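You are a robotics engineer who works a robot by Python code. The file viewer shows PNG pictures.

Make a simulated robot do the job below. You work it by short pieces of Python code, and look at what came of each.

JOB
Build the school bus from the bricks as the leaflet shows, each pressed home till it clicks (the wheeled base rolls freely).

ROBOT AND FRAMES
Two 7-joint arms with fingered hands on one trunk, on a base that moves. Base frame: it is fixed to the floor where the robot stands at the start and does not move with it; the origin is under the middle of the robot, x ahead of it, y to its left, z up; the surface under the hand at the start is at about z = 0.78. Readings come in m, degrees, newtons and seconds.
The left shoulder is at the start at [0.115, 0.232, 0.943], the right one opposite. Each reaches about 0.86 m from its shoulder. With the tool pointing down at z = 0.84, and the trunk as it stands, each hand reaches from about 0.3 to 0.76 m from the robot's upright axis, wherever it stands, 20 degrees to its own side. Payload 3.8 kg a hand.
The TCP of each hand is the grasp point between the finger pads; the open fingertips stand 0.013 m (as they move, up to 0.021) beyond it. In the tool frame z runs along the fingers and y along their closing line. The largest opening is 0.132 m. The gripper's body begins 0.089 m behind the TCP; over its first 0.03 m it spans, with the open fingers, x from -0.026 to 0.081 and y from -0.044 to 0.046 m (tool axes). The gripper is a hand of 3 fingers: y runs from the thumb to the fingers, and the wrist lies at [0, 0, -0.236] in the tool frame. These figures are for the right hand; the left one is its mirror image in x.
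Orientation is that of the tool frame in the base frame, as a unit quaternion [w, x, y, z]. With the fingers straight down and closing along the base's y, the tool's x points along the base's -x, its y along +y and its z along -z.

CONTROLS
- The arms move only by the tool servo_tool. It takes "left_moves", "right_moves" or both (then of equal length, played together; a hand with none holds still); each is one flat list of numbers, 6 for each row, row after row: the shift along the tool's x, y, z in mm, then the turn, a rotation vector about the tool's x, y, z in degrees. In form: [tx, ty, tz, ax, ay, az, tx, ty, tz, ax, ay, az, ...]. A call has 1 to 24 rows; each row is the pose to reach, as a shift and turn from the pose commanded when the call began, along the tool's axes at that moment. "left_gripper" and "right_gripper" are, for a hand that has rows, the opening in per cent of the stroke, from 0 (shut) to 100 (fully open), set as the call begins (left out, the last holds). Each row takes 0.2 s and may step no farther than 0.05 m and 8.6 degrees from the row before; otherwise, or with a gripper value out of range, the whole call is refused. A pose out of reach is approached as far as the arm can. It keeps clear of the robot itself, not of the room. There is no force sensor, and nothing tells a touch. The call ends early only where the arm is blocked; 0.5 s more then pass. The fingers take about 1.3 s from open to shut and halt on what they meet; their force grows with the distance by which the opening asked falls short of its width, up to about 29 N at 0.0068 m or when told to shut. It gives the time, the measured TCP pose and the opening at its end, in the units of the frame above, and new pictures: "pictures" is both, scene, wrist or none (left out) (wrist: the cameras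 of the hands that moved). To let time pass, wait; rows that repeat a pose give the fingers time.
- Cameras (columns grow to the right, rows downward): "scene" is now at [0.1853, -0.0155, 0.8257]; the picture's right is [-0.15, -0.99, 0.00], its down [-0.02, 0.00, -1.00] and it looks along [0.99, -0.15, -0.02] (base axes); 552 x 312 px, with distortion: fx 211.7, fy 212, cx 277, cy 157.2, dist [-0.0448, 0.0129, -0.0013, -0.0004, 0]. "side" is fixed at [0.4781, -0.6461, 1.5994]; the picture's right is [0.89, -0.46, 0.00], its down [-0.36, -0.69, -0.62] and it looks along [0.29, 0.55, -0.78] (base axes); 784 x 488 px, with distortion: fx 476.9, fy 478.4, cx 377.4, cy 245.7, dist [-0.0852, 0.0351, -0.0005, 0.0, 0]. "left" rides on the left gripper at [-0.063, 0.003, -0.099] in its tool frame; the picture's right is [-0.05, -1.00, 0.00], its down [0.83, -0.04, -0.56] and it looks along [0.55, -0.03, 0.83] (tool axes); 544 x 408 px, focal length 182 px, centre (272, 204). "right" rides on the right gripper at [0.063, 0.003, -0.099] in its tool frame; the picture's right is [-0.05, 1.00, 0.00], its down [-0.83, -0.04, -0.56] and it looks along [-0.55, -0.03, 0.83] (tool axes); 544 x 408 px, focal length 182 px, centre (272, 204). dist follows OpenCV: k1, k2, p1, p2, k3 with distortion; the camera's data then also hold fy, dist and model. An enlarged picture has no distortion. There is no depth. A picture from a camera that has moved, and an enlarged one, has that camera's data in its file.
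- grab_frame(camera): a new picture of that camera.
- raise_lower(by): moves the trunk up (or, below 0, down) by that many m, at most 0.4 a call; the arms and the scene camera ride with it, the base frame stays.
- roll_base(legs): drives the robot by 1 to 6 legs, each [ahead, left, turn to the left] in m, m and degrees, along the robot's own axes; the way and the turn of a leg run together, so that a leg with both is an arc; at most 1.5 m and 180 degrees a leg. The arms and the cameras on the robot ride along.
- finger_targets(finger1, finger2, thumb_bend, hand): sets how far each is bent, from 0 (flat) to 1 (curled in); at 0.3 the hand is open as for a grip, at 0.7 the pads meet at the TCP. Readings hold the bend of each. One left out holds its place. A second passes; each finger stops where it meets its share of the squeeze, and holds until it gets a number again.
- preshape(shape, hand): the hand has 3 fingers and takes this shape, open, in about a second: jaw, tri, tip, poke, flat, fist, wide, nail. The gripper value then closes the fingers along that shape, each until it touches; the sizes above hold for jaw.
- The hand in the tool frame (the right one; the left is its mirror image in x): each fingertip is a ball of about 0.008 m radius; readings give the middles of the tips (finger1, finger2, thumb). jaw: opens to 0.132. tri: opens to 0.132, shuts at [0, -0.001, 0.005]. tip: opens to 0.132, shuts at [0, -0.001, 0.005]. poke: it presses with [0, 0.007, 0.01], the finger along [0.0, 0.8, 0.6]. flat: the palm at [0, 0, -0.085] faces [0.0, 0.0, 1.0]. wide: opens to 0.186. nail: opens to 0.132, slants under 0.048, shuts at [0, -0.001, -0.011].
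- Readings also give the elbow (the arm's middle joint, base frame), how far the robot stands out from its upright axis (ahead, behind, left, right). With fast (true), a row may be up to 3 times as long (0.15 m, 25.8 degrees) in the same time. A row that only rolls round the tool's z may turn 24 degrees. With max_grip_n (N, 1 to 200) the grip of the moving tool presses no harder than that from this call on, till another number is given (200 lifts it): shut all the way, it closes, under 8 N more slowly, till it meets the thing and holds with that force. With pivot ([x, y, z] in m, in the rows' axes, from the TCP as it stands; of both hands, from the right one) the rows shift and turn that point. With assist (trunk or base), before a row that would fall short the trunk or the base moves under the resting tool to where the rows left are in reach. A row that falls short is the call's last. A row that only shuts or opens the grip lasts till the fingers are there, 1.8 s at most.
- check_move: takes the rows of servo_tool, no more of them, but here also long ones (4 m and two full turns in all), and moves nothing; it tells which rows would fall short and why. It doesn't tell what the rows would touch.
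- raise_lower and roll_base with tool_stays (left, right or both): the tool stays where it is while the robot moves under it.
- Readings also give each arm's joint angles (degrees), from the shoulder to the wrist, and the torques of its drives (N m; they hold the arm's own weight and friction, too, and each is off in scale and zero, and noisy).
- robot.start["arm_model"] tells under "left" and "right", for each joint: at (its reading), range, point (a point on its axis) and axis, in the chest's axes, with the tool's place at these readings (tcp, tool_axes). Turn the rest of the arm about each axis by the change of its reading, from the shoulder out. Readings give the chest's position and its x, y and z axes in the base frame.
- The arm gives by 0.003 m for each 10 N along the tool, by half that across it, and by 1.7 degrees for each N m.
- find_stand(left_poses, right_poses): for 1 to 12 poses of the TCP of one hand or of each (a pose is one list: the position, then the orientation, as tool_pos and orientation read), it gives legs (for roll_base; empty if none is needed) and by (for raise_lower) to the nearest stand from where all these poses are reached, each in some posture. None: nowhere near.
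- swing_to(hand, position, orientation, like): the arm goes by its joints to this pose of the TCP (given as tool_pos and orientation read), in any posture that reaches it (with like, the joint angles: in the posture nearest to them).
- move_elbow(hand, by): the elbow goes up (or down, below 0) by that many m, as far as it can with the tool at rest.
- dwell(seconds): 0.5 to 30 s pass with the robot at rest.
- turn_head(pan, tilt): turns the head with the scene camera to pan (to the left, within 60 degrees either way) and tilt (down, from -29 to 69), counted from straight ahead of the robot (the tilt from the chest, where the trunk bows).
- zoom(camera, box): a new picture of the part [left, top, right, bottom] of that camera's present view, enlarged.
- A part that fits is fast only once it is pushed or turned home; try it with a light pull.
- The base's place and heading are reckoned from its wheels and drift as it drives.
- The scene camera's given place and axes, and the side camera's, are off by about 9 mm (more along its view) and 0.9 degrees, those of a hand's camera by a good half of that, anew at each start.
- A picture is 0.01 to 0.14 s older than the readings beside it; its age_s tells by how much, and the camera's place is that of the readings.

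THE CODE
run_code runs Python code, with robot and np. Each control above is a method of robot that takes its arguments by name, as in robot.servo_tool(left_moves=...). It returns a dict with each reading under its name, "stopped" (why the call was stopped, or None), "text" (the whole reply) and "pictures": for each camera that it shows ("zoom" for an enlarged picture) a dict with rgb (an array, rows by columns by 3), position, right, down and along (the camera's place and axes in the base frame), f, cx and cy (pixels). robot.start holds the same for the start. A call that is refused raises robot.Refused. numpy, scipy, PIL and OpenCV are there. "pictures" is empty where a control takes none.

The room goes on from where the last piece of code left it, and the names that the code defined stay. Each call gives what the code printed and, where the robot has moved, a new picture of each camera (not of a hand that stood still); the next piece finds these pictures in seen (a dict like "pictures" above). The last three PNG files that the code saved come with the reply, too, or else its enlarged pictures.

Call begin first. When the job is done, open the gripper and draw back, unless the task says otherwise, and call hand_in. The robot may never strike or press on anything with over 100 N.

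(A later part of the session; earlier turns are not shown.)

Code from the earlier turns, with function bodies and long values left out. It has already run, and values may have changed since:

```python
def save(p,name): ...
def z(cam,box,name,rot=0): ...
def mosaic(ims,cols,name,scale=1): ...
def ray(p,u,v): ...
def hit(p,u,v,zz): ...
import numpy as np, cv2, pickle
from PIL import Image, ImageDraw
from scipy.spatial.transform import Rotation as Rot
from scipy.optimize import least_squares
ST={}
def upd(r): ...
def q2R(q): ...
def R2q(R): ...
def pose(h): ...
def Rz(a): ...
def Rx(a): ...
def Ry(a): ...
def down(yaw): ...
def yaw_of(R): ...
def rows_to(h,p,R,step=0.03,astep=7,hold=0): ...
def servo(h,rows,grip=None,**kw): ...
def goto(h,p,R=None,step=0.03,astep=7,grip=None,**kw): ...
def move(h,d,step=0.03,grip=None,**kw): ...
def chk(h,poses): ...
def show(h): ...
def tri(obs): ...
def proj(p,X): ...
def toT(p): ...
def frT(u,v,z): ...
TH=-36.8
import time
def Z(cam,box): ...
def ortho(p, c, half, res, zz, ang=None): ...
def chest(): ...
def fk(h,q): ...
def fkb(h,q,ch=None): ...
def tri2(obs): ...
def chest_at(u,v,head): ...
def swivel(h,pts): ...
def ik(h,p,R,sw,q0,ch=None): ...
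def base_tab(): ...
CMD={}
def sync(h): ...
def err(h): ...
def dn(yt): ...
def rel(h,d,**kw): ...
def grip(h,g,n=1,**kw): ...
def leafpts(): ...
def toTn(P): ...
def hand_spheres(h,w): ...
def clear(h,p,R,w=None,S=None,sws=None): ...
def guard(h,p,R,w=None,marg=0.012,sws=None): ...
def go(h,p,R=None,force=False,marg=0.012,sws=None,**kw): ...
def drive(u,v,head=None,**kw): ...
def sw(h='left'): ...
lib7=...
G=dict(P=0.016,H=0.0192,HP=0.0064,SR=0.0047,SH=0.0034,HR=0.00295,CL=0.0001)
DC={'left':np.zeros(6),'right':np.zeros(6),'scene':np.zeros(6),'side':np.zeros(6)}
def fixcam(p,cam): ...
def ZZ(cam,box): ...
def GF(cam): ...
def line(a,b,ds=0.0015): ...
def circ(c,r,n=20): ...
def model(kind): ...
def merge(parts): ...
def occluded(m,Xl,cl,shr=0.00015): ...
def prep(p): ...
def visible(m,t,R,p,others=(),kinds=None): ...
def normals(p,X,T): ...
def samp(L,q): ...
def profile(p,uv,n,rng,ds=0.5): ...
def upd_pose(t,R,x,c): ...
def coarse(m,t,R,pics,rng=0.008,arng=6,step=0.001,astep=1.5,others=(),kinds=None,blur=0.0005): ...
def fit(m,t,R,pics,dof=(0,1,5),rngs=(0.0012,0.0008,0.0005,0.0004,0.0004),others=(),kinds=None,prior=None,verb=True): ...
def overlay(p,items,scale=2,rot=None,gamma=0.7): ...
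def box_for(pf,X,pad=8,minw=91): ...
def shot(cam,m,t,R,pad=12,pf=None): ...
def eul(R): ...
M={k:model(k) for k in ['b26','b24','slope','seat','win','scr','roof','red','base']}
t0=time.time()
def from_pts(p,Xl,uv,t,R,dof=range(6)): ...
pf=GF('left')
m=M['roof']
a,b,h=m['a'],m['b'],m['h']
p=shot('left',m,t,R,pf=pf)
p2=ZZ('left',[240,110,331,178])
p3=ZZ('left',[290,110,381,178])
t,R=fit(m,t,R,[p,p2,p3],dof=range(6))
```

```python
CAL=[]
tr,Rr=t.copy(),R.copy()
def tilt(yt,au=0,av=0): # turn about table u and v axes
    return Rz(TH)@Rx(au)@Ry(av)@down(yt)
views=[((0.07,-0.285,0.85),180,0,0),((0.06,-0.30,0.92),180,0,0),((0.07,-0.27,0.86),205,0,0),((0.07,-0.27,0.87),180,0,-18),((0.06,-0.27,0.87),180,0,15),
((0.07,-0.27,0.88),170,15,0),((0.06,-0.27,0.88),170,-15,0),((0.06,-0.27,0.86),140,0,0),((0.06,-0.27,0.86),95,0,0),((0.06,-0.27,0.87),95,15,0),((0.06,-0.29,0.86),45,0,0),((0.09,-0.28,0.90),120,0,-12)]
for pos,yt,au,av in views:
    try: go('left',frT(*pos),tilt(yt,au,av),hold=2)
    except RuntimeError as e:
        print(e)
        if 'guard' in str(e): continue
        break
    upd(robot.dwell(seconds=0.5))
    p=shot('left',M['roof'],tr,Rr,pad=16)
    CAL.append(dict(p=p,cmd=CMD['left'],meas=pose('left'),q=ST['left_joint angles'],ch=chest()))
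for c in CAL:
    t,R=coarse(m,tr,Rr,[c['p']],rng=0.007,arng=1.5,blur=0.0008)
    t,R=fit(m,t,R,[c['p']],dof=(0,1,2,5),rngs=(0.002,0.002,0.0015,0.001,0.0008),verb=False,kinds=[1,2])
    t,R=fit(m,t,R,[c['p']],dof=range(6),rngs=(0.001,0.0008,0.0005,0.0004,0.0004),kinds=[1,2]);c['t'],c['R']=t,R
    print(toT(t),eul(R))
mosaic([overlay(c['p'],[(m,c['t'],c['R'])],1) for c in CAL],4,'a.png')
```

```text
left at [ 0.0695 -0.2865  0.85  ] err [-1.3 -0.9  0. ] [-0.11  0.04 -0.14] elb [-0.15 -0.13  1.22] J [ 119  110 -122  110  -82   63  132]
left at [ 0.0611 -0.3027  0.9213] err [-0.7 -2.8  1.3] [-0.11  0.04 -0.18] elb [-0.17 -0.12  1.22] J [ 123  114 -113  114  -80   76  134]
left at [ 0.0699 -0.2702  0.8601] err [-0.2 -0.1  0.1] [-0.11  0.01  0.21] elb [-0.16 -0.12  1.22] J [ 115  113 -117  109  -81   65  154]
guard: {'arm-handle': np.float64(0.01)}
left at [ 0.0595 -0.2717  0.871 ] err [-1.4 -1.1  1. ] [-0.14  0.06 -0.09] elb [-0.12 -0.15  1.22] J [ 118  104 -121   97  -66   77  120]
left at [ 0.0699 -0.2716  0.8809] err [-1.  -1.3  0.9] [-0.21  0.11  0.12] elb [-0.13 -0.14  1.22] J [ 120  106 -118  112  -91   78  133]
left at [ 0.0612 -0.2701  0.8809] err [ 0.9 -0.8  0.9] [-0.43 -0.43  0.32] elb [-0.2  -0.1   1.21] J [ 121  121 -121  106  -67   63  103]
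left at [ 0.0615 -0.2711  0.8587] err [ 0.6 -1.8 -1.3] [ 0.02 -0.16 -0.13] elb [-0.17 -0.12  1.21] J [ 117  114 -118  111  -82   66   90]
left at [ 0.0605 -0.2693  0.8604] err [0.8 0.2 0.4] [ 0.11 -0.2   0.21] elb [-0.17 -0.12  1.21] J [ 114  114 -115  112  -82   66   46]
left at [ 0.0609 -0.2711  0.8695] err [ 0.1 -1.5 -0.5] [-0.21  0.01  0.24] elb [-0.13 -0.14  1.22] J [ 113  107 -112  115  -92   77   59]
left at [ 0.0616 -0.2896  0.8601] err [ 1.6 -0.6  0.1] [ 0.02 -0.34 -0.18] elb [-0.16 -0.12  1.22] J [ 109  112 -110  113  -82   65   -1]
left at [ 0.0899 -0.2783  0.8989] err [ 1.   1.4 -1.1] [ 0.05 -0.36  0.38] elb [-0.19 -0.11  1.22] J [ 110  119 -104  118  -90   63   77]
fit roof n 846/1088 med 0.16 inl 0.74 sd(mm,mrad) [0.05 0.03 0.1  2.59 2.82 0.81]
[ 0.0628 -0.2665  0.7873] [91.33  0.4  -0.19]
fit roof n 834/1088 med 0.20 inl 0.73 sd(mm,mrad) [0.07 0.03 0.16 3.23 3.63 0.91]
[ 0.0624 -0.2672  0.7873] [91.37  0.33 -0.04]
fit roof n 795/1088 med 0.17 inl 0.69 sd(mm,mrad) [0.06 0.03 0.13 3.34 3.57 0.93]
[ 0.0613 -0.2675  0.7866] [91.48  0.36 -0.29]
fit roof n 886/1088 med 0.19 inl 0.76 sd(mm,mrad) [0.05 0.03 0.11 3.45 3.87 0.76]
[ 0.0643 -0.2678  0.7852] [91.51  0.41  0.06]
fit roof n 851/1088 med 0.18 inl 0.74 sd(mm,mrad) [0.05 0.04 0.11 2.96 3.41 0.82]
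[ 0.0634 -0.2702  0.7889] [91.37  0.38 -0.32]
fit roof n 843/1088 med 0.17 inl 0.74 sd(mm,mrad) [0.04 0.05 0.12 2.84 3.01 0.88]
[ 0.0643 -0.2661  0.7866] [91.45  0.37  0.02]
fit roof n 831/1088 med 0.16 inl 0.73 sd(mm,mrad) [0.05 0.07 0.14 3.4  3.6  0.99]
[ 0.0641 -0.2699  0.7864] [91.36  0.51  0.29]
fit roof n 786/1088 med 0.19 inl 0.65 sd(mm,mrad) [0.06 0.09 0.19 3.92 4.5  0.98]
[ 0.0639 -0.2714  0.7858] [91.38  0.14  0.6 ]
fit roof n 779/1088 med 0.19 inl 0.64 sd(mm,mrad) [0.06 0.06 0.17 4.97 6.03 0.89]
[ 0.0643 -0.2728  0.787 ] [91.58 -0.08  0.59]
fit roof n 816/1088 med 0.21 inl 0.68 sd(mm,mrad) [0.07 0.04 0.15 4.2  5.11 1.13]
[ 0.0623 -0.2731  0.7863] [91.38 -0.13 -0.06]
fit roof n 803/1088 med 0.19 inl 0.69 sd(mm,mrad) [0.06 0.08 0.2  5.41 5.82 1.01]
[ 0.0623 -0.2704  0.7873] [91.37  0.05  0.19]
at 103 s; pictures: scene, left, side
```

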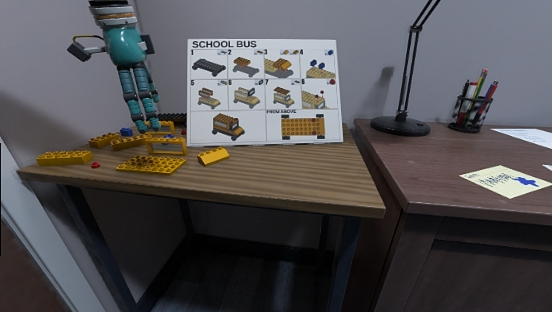

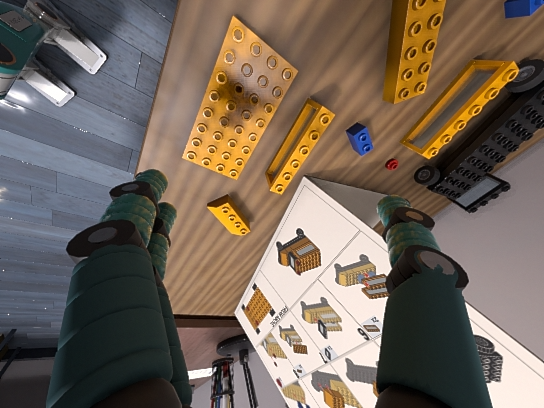

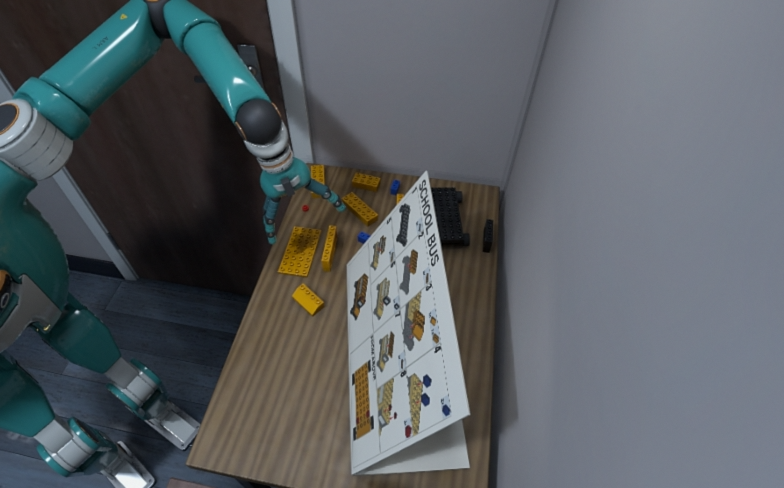

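```python
def camtool(c):
    pc,Rc=c['p']['raw'];p,R=c['meas'];return R.T@(pc-p),R.T@Rc
for c in CAL[:4]: print(camtool(c)[0],Rot.from_matrix(camtool(c)[1]).as_rotvec(degrees=True))
ct=np.mean([camtool(c)[0] for c in CAL],0);cR=Rot.from_matrix([camtool(c)[1] for c in CAL]).mean().as_matrix()
def solve(src,fixs=None):
    def f(x):
        s=fixs or (1+x[12]*1e-3);out=[]
        for c in CAL:
            pc,Rc=c['p']['raw'];tl=Rc.T@(c['t']+c['R'][:,2]*0.0098-pc)*s;Rl=Rc.T@c['R']
            if src!='raw':
                p,R=c[src] if src!='fk' else fkb('left',c['q'],c['ch'])[:2];pc,Rc=p+R@ct,R@cR
            pc=pc+Rc@x[:3]*1e-3;Rc=Rc@Rot.from_rotvec(x[3:6]*1e-3).as_matrix()
            out+=list((pc+Rc@tl-tr)*1000-x[6:9])+list(0.1*(Rot.from_matrix(Rc@Rl@Rr.T).as_rotvec()*1000-x[9:12]))
        return np.array(out)
    s=least_squares(f,np.zeros(13));r=s.fun.reshape(-1,6)
    cov=np.linalg.pinv(s.jac.T@s.jac)*(s.fun**2).mean()
    print(src,'x',s.x.round(2),'\n sd',np.sqrt(np.diag(cov)).round(2),'\n rms',np.sqrt((r**2).mean(0)).round(2),'top z',tr[2]+s.x[8]*1e-3);return s
for src in ['raw','meas','cmd','fk']: s=solve(src)
s=solve('raw');print(s.fun.reshape(-1,6).round(2))
```

```text
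[-0.0618  0.0023 -0.0993] [-25.9149  27.3195 -89.9451]
[-0.0634  0.001  -0.0972] [-25.8195  27.246  -89.9921]
[-0.063   0.0036 -0.098 ] [-25.9552  27.3359 -90.1224]
[-0.0621  0.0033 -0.0965] [-25.7937  27.1926 -90.0815]
raw x [-3.87 -5.35  4.67 -0.26  6.16  2.66 -3.49 -1.99  2.24  5.2   1.19  1.73  2.84] 
 sd [0.46 0.55 0.88 1.79 2.89 4.22 0.2  0.19 1.06 1.84 1.82 4.92 5.87] 
 rms [0.45 0.47 0.78 0.24 0.28 0.09] top z 0.7893854497840558
meas x [-4.89 -5.55  2.92  1.3  12.04 -5.64 -3.78 -1.99 -0.66  5.84  0.73 11.92 26.57] 
 sd [0.4  0.48 0.76 1.54 2.46 3.58 0.17 0.17 0.92 1.59 1.57 4.18 5.05] 
 rms [0.29 0.61 0.55 0.21 0.26 0.08] top z 0.7864841708811244
cmd x [ -3.41  -4.47   0.62   1.94  -2.85  16.19  -4.36  -0.51   3.96   8.16   3.54 -15.91  13.69] 
 sd [0.53 0.63 1.01 2.05 3.3  4.81 0.23 0.22 1.21 2.12 2.09 5.61 6.73] 
 rms [0.62 0.75 0.57 0.34 0.3  0.25] top z 0.7911060401318941
fk x [-4.4  -4.98  3.9  -0.06  6.18  6.13 -3.99 -2.11  2.21  6.04 -0.09 -1.04  6.08] 
 sd [0.36 0.43 0.69 1.41 2.27 3.31 0.15 0.15 0.84 1.45 1.43 3.86 4.61] 
 rms [0.34 0.34 0.61 0.24 0.22 0.1 ] top z 0.7893595574826925
raw x [-3.87 -5.35  4.67 -0.26  6.16  2.66 -3.49 -1.99  2.24  5.2   1.19  1.73  2.84] 
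 sd [0.46 0.55 0.88 1.79 2.89 4.22 0.2  0.19 1.06 1.84 1.82 4.92 5.87] 
 rms [0.45 0.47 0.78 0.24 0.28 0.09] top z 0.7893854497840558
[[ 0.48  0.77  0.58 -0.12 -0.19 -0.12]
 [ 0.07  0.85  0.5   0.12 -0.03 -0.05]
 [-0.45 -0.29 -0.24 -0.05 -0.1   0.14]
 [-0.37 -0.05 -1.09  0.13  0.17  0.01]
 [-0.2  -0.43  1.48 -0.31 -0.49 -0.09]
 [ 0.92 -0.6   0.66  0.08  0.02  0.11]
 [-0.54 -0.63 -0.42 -0.17  0.36 -0.08]
 [-0.12  0.18 -1.07  0.17  0.5  -0.04]
 [ 0.47  0.1   0.62  0.46  0.25  0.14]
 [ 0.19  0.03 -0.66 -0.42 -0.24 -0.04]
 [-0.45  0.06 -0.36  0.13 -0.25  0.02]]
at 103 s; pictures: none, as the robot has not moved
```

```python
def avgpose(L):
    return np.mean([l[0] for l in L],0),Rot.from_matrix([l[1] for l in L]).mean().as_matrix()
# nominal mount
ctn=np.array([-0.063,0.003,-0.099]);print(ct,cR)
fb=np.mean([fkb('left',c['q'],c['ch'])[0]-c['meas'][0] for c in CAL],0);print('fk bias',fb*1000, np.mean([Rot.from_matrix(fkb('left',c['q'],c['ch'])[1]@c['meas'][1].T).as_rotvec(degrees=True) for c in CAL],0))
for c in CAL:
    pc,Rc=c['p']['raw'];Rt=Rc@cR.T;a=fkb('left',c['q'],c['ch'])
    c['avg']=avgpose([(pc-Rt@ct,Rt),c['meas'],(a[0]-fb,a[1])])
s=solve('avg');s=solve('avg',1.0);print(s.fun.reshape(-1,6).round(2))
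xc=s.x
MOUNT={'left':(ct+cR@xc[:3]*1e-3,cR@Rot.from_rotvec(xc[3:6]*1e-3).as_matrix())}
NOM={'left':(ct,cR)};FB={'left':fb}
print(MOUNT)
# geometry from the plate's top edges, the studs being fixed
def geo_cost(SH,CL,HP,SR,HR,kinds):
    g0=dict(G);G.update(SH=SH,CL=CL,HP=HP,SR=SR,HR=HR);m=model('roof');G.update(g0);tot=0;n=0
    for c in CAL:
        t=c['t']+c['R'][:,2]*(0.0098-SH-HP);p=c['p'];v=visible(m,t,c['R'],p,kinds=kinds)
        uv,nn=normals(p,m['X'][v]@c['R'].T+t,m['T'][v]@c['R'].T);s_,g=profile(p,uv,nn,1);tot+=np.minimum(g[:,len(s_)//2],1.5).sum();n+=v.sum()
    return tot/n
for SH in (0.003,0.0034,0.0038,0.004,0.0042,0.0046):
    print(SH,[round(geo_cost(SH,CL,0.0064,0.0047,0.00295,[0]),3) for CL in (0,0.0001,0.0002,0.0003,0.0004,0.0005)])
print([(r,round(geo_cost(0.004,0.0002,0.0064,r,0.00295,[1]),3)) for r in (0.0042,0.0044,0.0045,0.0046,0.0047,0.0048)])
print([(r,round(geo_cost(0.004,0.0002,0.0064,0.0047,r,[2]),3)) for r in (0.0027,0.0028,0.0029,0.003,0.0031)])
print([(r,round(geo_cost(0.004,0.0002,r,0.0047,0.00295,[3]),3)) for r in (0.005,0.0056,0.006,0.0064,0.007,0.008)])
```

```text
[-0.0626  0.0032 -0.0981] [[-0.0522  0.8306  0.5544]
 [-0.9986 -0.0432 -0.0292]
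 [-0.0003 -0.5552  0.8317]]
fk bias [-0.1467  0.0645 -0.2908] [ 0.0225  0.0226 -0.0009]
avg x [-4.38 -5.3   3.83  0.32  8.14  1.04 -3.7  -2.05  1.35  5.69  0.61  4.22 11.86] 
 sd [0.25 0.3  0.48 0.98 1.58 2.3  0.11 0.11 0.58 1.01 1.   2.69 3.22] 
 rms [0.21 0.25 0.38 0.21 0.23 0.06] top z 0.788498659639189
avg x [-4.34 -5.11  4.84  0.21  8.    1.32 -3.73 -2.15  2.7   5.63  0.56  3.91  0.  ] 
 sd [0.28 0.33 0.44 1.08 1.74 2.55 0.12 0.11 0.5  1.11 1.1  2.97 0.  ] 
 rms [0.23 0.21 0.48 0.21 0.23 0.06] top z 0.7898451970993525
[[-0.07  0.29 -0.12 -0.09 -0.11 -0.04]
 [-0.23 -0.18  0.57  0.14 -0.01  0.02]
 [-0.28 -0.09 -0.31  0.1   0.06  0.06]
 [ 0.14  0.08  0.14  0.19  0.05 -0.02]
 [-0.05  0.12  0.81 -0.37 -0.27 -0.09]
 [ 0.57 -0.08  0.29  0.01  0.06  0.11]
 [-0.25 -0.33 -0.84 -0.11  0.32 -0.05]
 [-0.02  0.22 -0.63  0.09  0.39 -0.09]
 [ 0.05 -0.2   0.34  0.3   0.17  0.03]
 [ 0.01  0.31 -0.37 -0.39 -0.34  0.04]
 [ 0.13 -0.14  0.13  0.13 -0.32  0.04]]
{'left': (array([-0.0639,  0.0076, -0.0912]), array([[-0.0555,  0.8308,  0.5538],
       [-0.9984, -0.0419, -0.0372],
       [-0.0077, -0.555 ,  0.8318]]))}
0.003 [np.float64(1.351), np.float64(1.421), np.float64(1.464), np.float64(1.487), np.float64(1.493), np.float64(1.47)]
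0.0034 [np.float64(1.458), np.float64(1.485), np.float64(1.495), np.float64(1.498), np.float64(1.498), np.float64(1.492)]
0.0038 [np.float64(1.494), np.float64(1.498), np.float64(1.499), np.float64(1.499), np.float64(1.499), np.float64(1.498)]
0.004 [np.float64(1.497), np.float64(1.498), np.float64(1.499), np.float64(1.499), np.float64(1.499), np.float64(1.498)]
0.0042 [np.float64(1.498), np.float64(1.499), np.float64(1.499), np.float64(1.499), np.float64(1.499), np.float64(1.497)]
0.0046 [np.float64(1.499), np.float64(1.499), np.float64(1.499), np.float64(1.498), np.float64(1.495), np.float64(1.481)]
[(0.0042, np.float64(1.135)), (0.0044, np.float64(1.243)), (0.0045, np.float64(1.262)), (0.0046, np.float64(1.266)), (0.0047, np.float64(1.257)), (0.0048, np.float64(1.225))]
[(0.0027, np.float64(1.455)), (0.0028, np.float64(1.474)), (0.0029, np.float64(1.482)), (0.003, np.float64(1.484)), (0.0031, np.float64(1.483))]
Traceback (most recent call last):
  File "code25", line 25, in <module>
    print([(r,round(geo_cost(0.004,0.0002,r,0.0047,0.00295,[3]),3)) for r in (0.005,0.0056,0.006,0.0064,0.007,0.008)])
                    ~~~~~~~~^^^^^^^^^^^^^^^^^^^^^^^^^^^^^^^^^^^
  File "code25", line 19, in geo_cost
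    uv,nn=normals(p,m['X'][v]@c['R'].T+t,m['T'][v]@c['R'].T);s_,g=profile(p,uv,nn,1);tot+=np.minimum(g[:,len(s_)//2],1.5).sum();n+=v.sum()
                                                                  ~~~~~~~^^^^^^^^^^^
cv2.error: OpenCV(4.12.0) /io/opencv/modules/imgproc/src/imgwarp.cpp:1703: error: (-215:Assertion failed) !_map1.empty() in function 'remap'
at 103 s; pictures: none, as the robot has not moved
```

```python
lib8=r'''
TP={}
def tool_est(h,p=None):
    key=(tuple(ST[h+'_tool_pos']),tuple(ST[h+'_joint angles']))
    if h in TP and TP[h][0]==key: return TP[h][1]
    if p is None: p=robot.grab_frame(camera=h)['pictures'][h]
    Rc=Rot.from_matrix(np.array([p['right'],p['down'],p['along']]).T).as_matrix();Rt=Rc@NOM[h][1].T
    a=fkb(h,ST[h+'_joint angles'])
    L=[(np.array(p['position'])-Rt@NOM[h][0],Rt),pose(h),(a[0]-FB[h],a[1])]
    e=avgpose(L)
    if max(np.linalg.norm(l[0]-e[0]) for l in L)>0.003: print('pose sources differ',[((l[0]-e[0])*1000).round(1) for l in L])
    TP[h]=(key,e);return e
_fixcam=fixcam
def fixcam(p,cam):
    if cam not in MOUNT: return _fixcam(p,cam)
    q=dict(p);q['cam']=cam;pt,Rt=tool_est(cam,p);q['tool']=(pt,Rt)
    q['position']=pt+Rt@MOUNT[cam][0];q['right'],q['down'],q['along']=(Rt@MOUNT[cam][1]).T
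    return q
def setcam(q,pt,Rt):
    q['tool']=(pt,Rt);cam=q['cam'];q['position']=pt+Rt@MOUNT[cam][0];q['right'],q['down'],q['along']=(Rt@MOUNT[cam][1]).T
'''
exec(lib8)
G.update(SH=0.004,CL=0.0002,SR=0.0046,HR=0.003);m=model('roof')
A=[];B=[]
for c in CAL:
    t=c['t']+c['R'][:,2]*(0.0098-0.0104);R=c['R'];p=c['p'];v=visible(m,t,R,p,kinds=[0])
    Xl=m['X'][v];uv,nn=normals(p,Xl@R.T+t,m['T'][v]@R.T);s_,g=profile(p,uv,nn,3);k=g.argmax(1);k=np.clip(k,1,len(s_)-2);i=np.arange(len(k))
    a_,b_,c_=g[i,k-1],g[i,k],g[i,k+1];off=s_[k]+0.5*np.clip(0.5*(a_-c_)/(a_-2*b_+c_-1e-9),-1,1)
    d1=((proj(p,(Xl-[0,0,0.001])@R.T+t)-uv)*nn).sum(1)
    inw=-np.sign(Xl)*np.stack([np.abs(np.abs(Xl[:,0])-m['a'])<1e-6,np.abs(np.abs(Xl[:,1])-m['b'])<1e-6,0*Xl[:,0]],1)
    d2=((proj(p,(Xl+inw*0.001)@R.T+t)-uv)*nn).sum(1)
    A.append(np.stack([d1,d2],1));B.append(off)
A=np.vstack(A);B=np.concatenate(B)
s=least_squares(lambda x:A@x-B,[0,0],loss='cauchy',f_scale=0.3);print('dSH,dCL mm',s.x,np.median(np.abs(s.fun)))
M={k:model(k) for k in M}
tr=tr+xc[6:9]*1e-3-np.array([0,0,0.0104]);print(toT(tr))
Rr=Rz(TH+91.5);CAL2=[]
for pos,yt in [((0.06,-0.36,0.88),170),((0.06,-0.21,0.88),170),((0.06,-0.28,0.99),170),((0.06,-0.27,0.835),180),((0.06,-0.27,0.99),180),((0.06,-0.27,0.835),180)]:
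    go('left',frT(*pos),dn(yt),hold=2,sws=[55,80])
    p=shot('left',m,tr,Rr,pad=12)
    t,R=coarse(m,tr,Rr,[p],rng=0.004,arng=1.5)
    t,R=fit(m,t,R,[p],dof=(0,1,2,5),rngs=(0.002,0.0015,0.001,0.0008,0.0005,0.0004,0.0004));print(toT(t),eul(R));CAL2.append(dict(p=p,t=t,R=R))
overlay(p,[(m,t,R)]).save('a.png')
```

```text
dSH,dCL mm [0.0539 0.0363] 0.1294241196457044
[ 0.0612 -0.2704  0.7794]
left at [ 0.06   -0.3591  0.8798] err [ 0.5  0.7 -0.2] [ 0.11 -0.05  0.13] elb [-0.12 -0.15  1.22] J [ 109  104 -104  116  -82   69  136]
fit roof n 1122/1481 med 0.14 inl 0.74 sd(mm,mrad) [0.04 0.02 0.08 0.46]
[ 0.0599 -0.2703  0.7803] [91.59  0.    0.  ]
left at [ 0.0585 -0.2113  0.8788] err [-1.9 -0.1 -1.2] [0.   0.   0.13] elb [-0.2  -0.1   1.21] J [ 108  121 -108  107  -78   69  109]
fit roof n 1177/1481 med 0.13 inl 0.78 sd(mm,mrad) [0.02 0.04 0.07 0.45]
[ 0.0612 -0.2705  0.7789] [91.57  0.    0.  ]
left at [ 0.0583 -0.2834  0.9889] err [-3.4 -1.7 -1.1] [ 0.06 -0.15  0.13] elb [-0.18 -0.11  1.22] J [119 118 -96 111 -75  89 121]
fit roof n 1181/1435 med 0.13 inl 0.80 sd(mm,mrad) [0.03 0.02 0.11 0.4 ]
[ 0.0613 -0.271   0.7788] [91.64  0.    0.  ]
left at [ 0.0569 -0.2694  0.833 ] err [-2.1  2.3 -2. ] [-0.04  0.25 -0.03] elb [-0.15 -0.12  1.22] J [ 102  112 -108  111  -82   60  130]
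fit roof n 1102/1435 med 0.14 inl 0.75 sd(mm,mrad) [0.03 0.02 0.05 0.46]
[ 0.0607 -0.2706  0.7794] [91.57  0.    0.  ]
left at [ 0.0623 -0.2722  0.9899] err [ 0.5 -3.2 -0.1] [-0.18  0.18 -0.03] elb [-0.19 -0.11  1.23] J [110 119 -88 109 -74  88 128]
fit roof n 1170/1435 med 0.13 inl 0.79 sd(mm,mrad) [0.03 0.02 0.11 0.4 ]
[ 0.0616 -0.2707  0.7787] [91.66  0.    0.  ]
left at [ 0.062  -0.2687  0.8335] err [ 2.4 -0.2 -1.5] [-0.07  0.14  0.08] elb [-0.16 -0.12  1.22] J [  93  112 -100  110  -81   60  130]
fit roof n 1132/1435 med 0.15 inl 0.77 sd(mm,mrad) [0.03 0.02 0.06 0.45]
[ 0.0609 -0.2702  0.7792] [91.65  0.    0.  ]
at 114 s; pictures: scene, left, side, a.png
```

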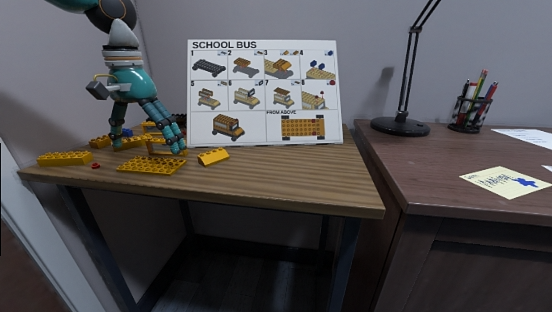

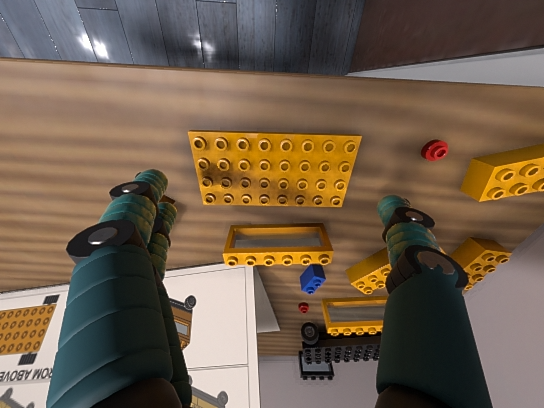

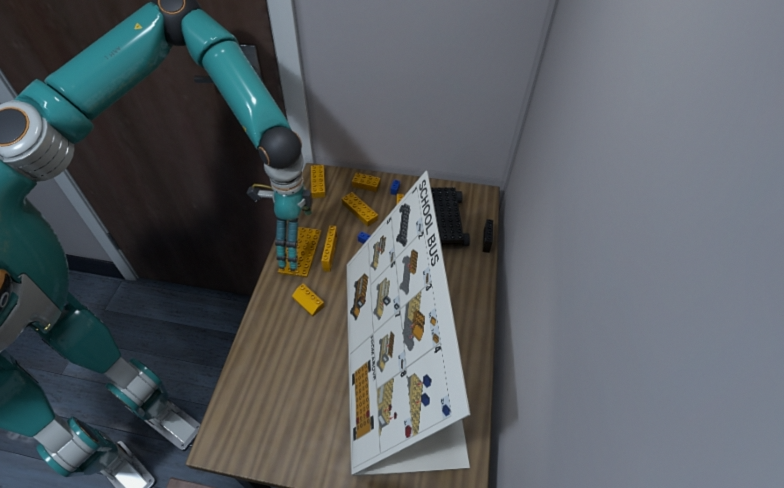

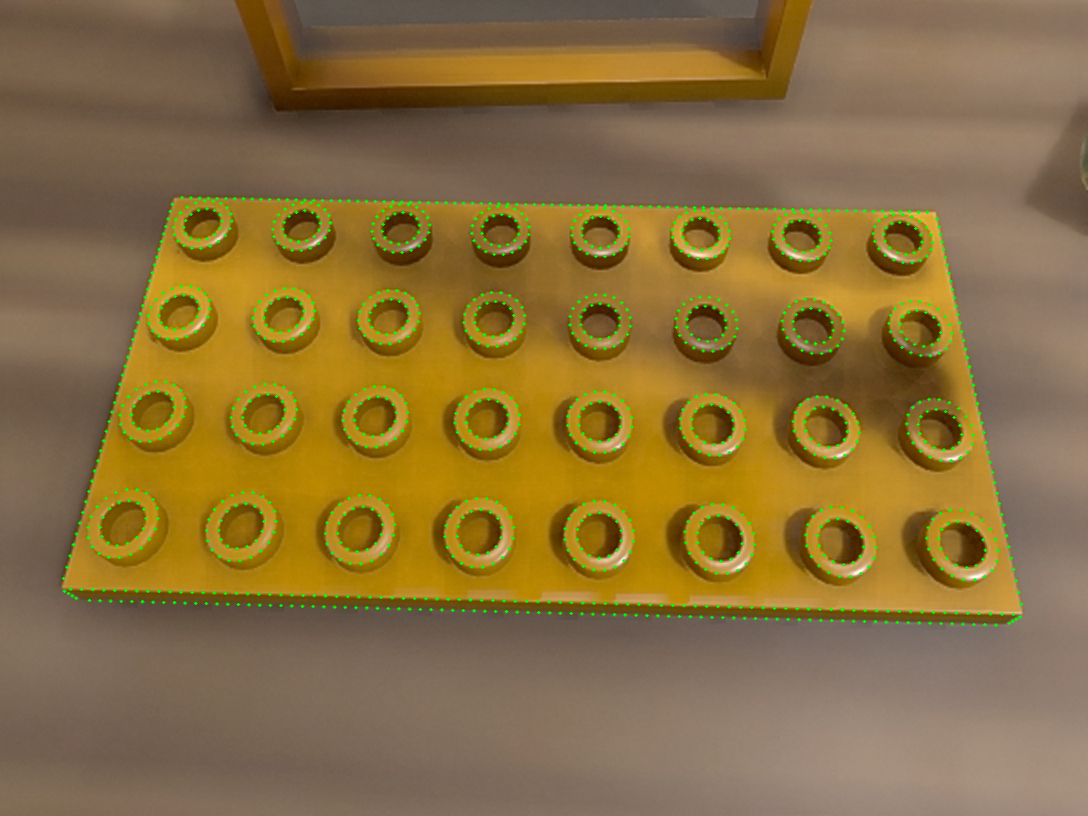

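```python
ZT=0.7793
go('left',frT(0.06,-0.27,0.90),dn(180),sws=[55,80])
go('left',frT(0.17,-0.16,0.92),dn(180),sws=[55,80],hold=2);print(sw())
V1=GF('left');V1a=ZZ('left',[150,60,420,262]);V1b=ZZ('left',[190,170,350,290])
def gridview(p,c,half,res,zz,name,g=0.02):
    o=ortho(p,frT(c[0],c[1],0),half,res,zz);o=((o/255.)**0.7*255).astype(np.uint8);im=Image.fromarray(o);d=ImageDraw.Draw(im)
    for u in np.arange(np.ceil((c[0]-half)/g)*g,c[0]+half,g):
        y=(c[0]+half-u)/res;d.text((2,y-5),'%.2f'%u,fill=(0,255,255))
        for v in np.arange(np.ceil((c[1]-half)/g)*g,c[1]+half,g):
            x=(c[1]+half-v)/res;d.line([(x-3,y),(x+3,y)],fill=(0,255,255));d.line([(x,y-3),(x,y+3)],fill=(0,255,255))
    for v in np.arange(np.ceil((c[1]-half)/g)*g,c[1]+half,g): d.text(((c[1]+half-v)/res-12,2),'%.2f'%v,fill=(0,255,255))
    im.save(name)
gridview(V1a,(0.22,-0.17),0.22,0.0004,0.80,'a.png')
overlay(V1b,[]).save('b.png')
```

```text
left at [ 0.0618 -0.269   0.8994] err [ 2.1 -0.3 -0.6] [-0.04  0.25 -0.03] elb [-0.18 -0.11  1.23] J [ 97 116 -92 112 -77  71 128]
left at [ 0.1689 -0.1594  0.9208] err [-0.5  1.2  0.8] [-0.04  0.25 -0.03] elb [-0.12 -0.14  1.21] J [ 93 105 -90  71 -68  78  98]
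65.7
at 117 s; pictures: scene, left, side, a.png, b.png
```

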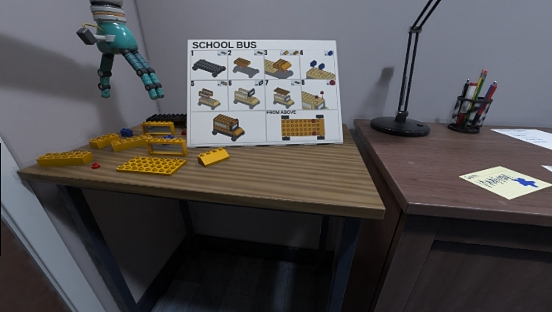

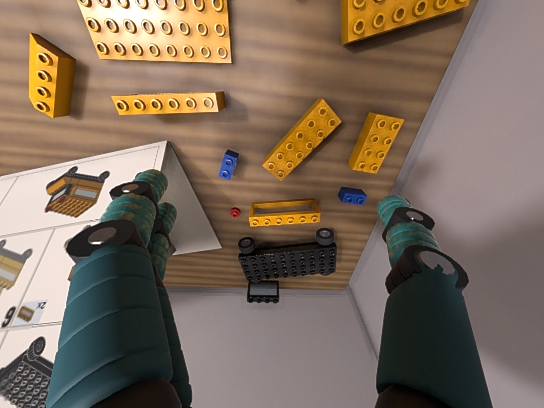

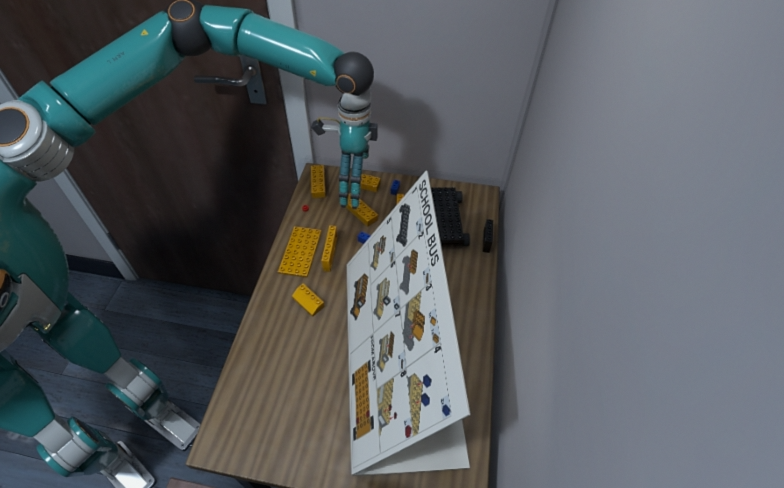

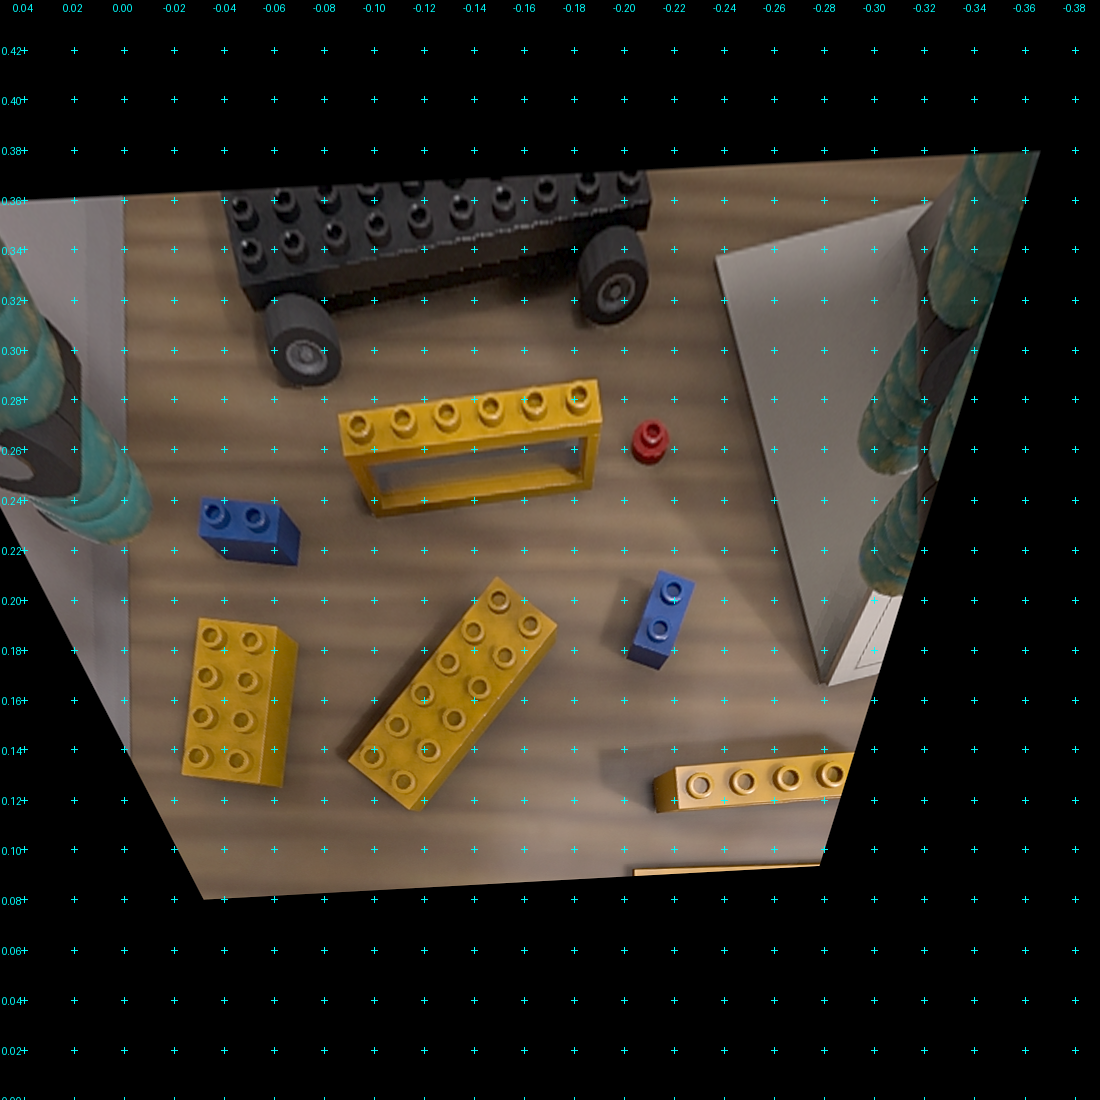

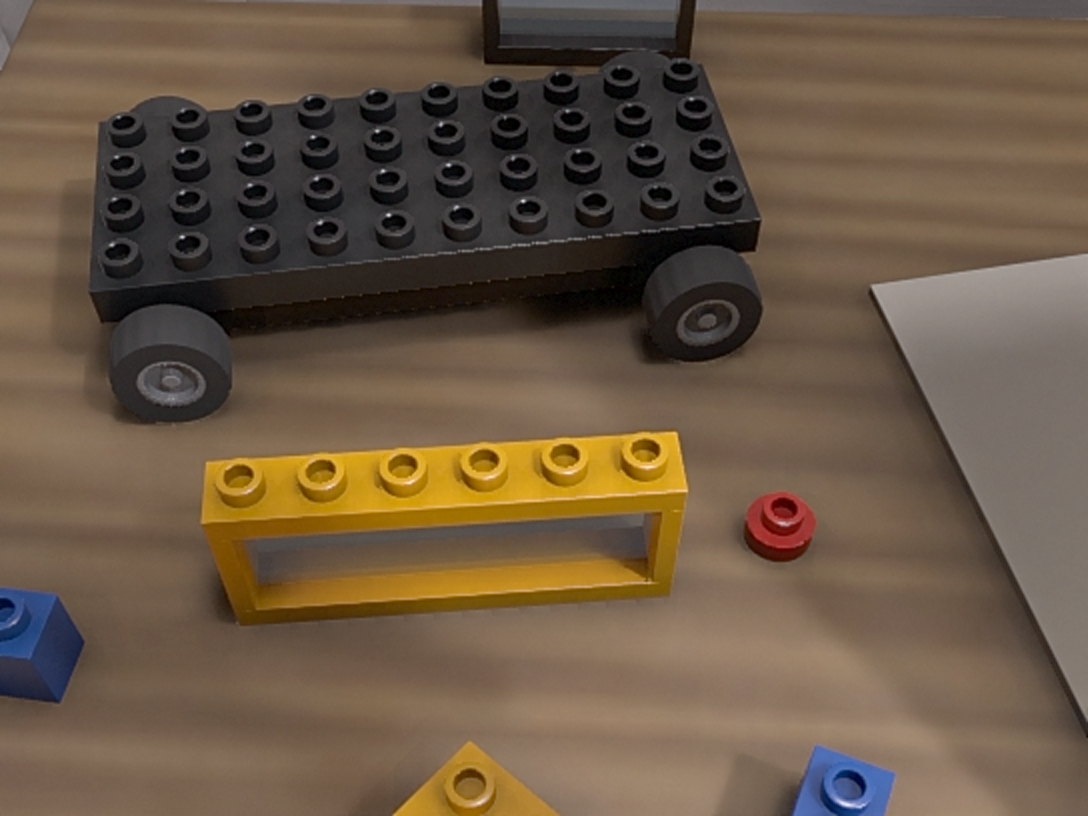

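```python
OBJ={}
init=dict(b24=('b24',0.159,-0.042,85),b26A=('b26',0.163,-0.131,-48),seatA=('seat',0.232,-0.046,-4),seatB=('seat',0.194,-0.217,70),winA=('win',0.258,-0.14,-81),redA=('red',0.28,-0.217,0),b26B=('b26',0.06,-0.06,-70),winB=('win',0.125,-0.26,-86))
def locate(name,kind=None,guess=None,rng=0.006,arng=6,dof=(0,1,5),pad=10,pf=None,pics=None,**kw):
    if guess is not None: t,R=frT(guess[0],guess[1],guess[3] if len(guess)>3 else ZT),Rz(TH+guess[2])
    else: kind,t,R=OBJ[name]
    m=M[kind]
    if kind=='red': arng=0;dof=[d for d in dof if d!=5]
    pics=pics or [shot('left',m,t,R,pad,pf)]
    t,R=coarse(m,t,R,pics,rng=rng,arng=arng,**kw)
    t,R=fit(m,t,R,pics,dof=dof,rngs=(0.0015,0.001,0.0008,0.0005,0.0004,0.0004),**kw)
    OBJ[name]=(kind,t,R);print('  ',name,toT(t),eul(R));locate.pics=pics
    return overlay(pics[0],[(m,t,R)],1)
ims=[locate(n,v[0],v[1:],pf=V1,rng=0.008,arng=9) for n,v in init.items()]
mosaic(ims,3,'a.png')
m=M['base'];a,b,h=m['a'],m['b'],m['h']
pts=[((1088-x)/2,(816-y)/2) for x,y in [(90,292),(760,216),(702,63),(99,122)]]
t,R=from_pts(V1b,[[-a,-b,h],[a,-b,h],[a,b,h],[-a,b,h]],pts,frT(0.36,-0.13,0.8),Rz(TH-80),(0,1,2,5))
t,R=fit(m,t,R,[V1b],dof=(0,1,2,5));print(toT(t),eul(R),'top above table',t[2]+h-ZT)
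OBJ['base']=('base',t,R)
overlay(V1b,[(m,t,R)]).save('b.png')
```

```text
fit b24 n 321/497 med 0.16 inl 0.64 sd(mm,mrad) [0.03 0.03 1.41]
   b24 [ 0.1602 -0.0409  0.7793] [83.53  0.    0.  ]
fit b26 n 507/664 med 0.12 inl 0.75 sd(mm,mrad) [0.02 0.02 0.77]
   b26A [ 0.1632 -0.1309  0.7793] [-38.78   0.     0.  ]
fit seat n 107/197 med 0.24 inl 0.48 sd(mm,mrad) [0.06 0.06 4.91]
   seatA [ 0.2328 -0.0447  0.7793] [-5.44  0.    0.  ]
fit seat n 152/198 med 0.31 inl 0.65 sd(mm,mrad) [0.04 0.05 4.07]
   seatB [ 0.1954 -0.2162  0.7793] [70.04  0.    0.  ]
fit win n 353/463 med 0.21 inl 0.65 sd(mm,mrad) [0.03 0.03 1.14]
   winA [ 0.2587 -0.1405  0.7793] [-82.37   0.     0.  ]
fit red n 53/96 med 0.36 inl 0.51 sd(mm,mrad) [0.12 0.1 ]
   redA [ 0.2755 -0.2134  0.7793] [0. 0. 0.]
fit b26 n 161/531 med 0.20 inl 0.29 sd(mm,mrad) [0.04 0.04 1.38]
   b26B [ 0.0579 -0.0541  0.7793] [-73.26   0.     0.  ]
fit win n 222/499 med 0.47 inl 0.34 sd(mm,mrad) [0.05 0.06 1.13]
   winB [ 0.127  -0.2622  0.7793] [-85.04   0.     0.  ]
res [ 0.   0.1 -0.5 -0.7  0.8  0.5 -0.2  0.1]
fit base n 1071/1604 med 0.35 inl 0.54 sd(mm,mrad) [0.2  0.1  0.16 1.05]
[ 0.3609 -0.1241  0.7985] [-78.19   0.     0.  ] top above table 0.03203091887675291
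at 117 s; pictures: a.png, b.png
```

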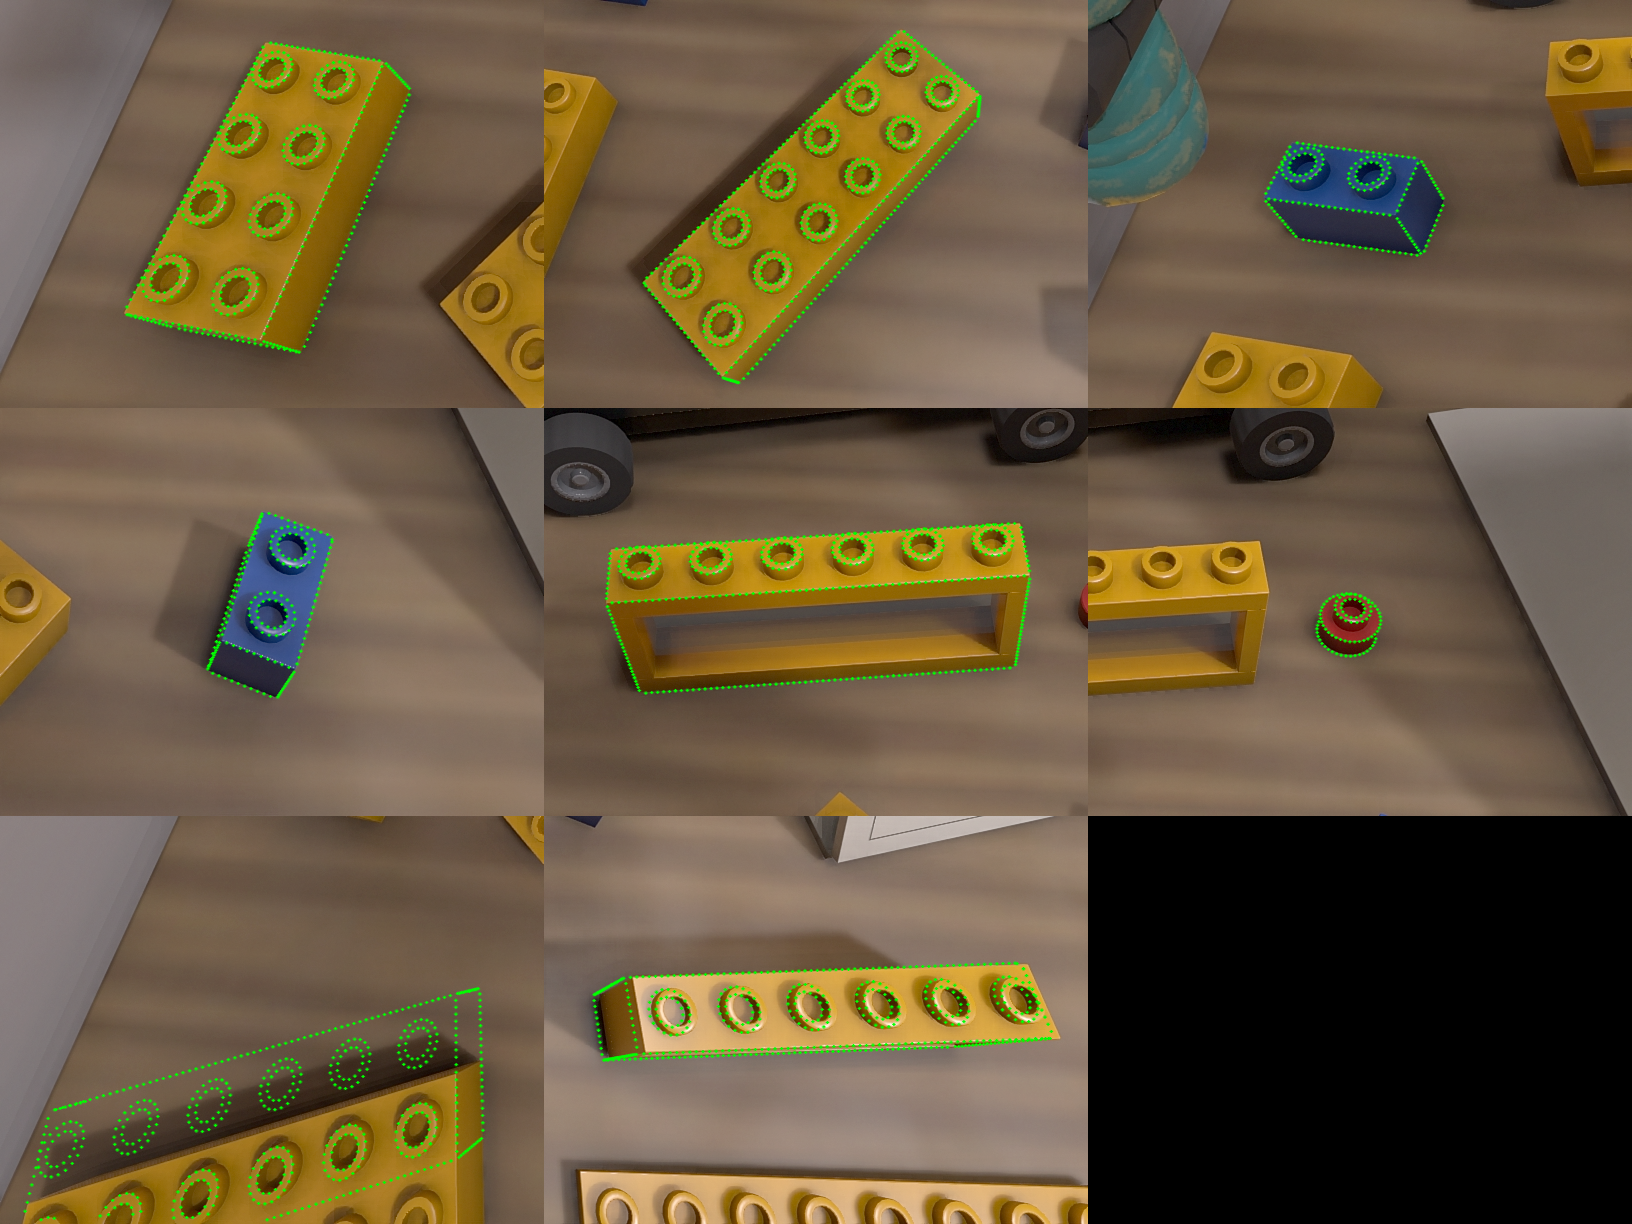

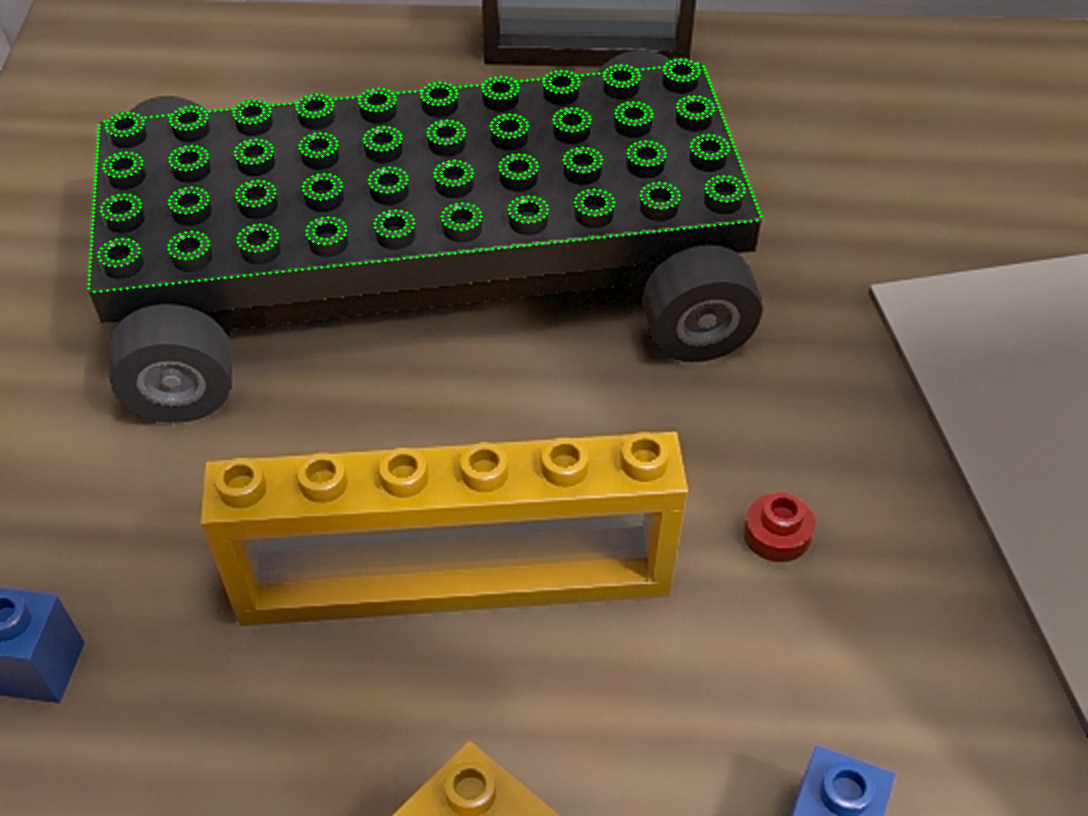

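```python
go('left',frT(0.12,-0.22,0.98),tilt(190,0,-25),sws=[55,80],hold=2);print(sw())
V2=GF('left')
mosaic([Image.fromarray(V1['rgb']),Image.fromarray(V2['rgb'])],2,'a.png',1.7)
```

```text
left at [ 0.1203 -0.2196  0.9794] err [ 0.5  0.1 -0.6] [ 0.14 -0.44 -0.02] elb [-0.25 -0.09  1.24] J [100 130 -89 115 -89  59 136]
72.9
at 119 s; pictures: scene, left, side, a.png
```

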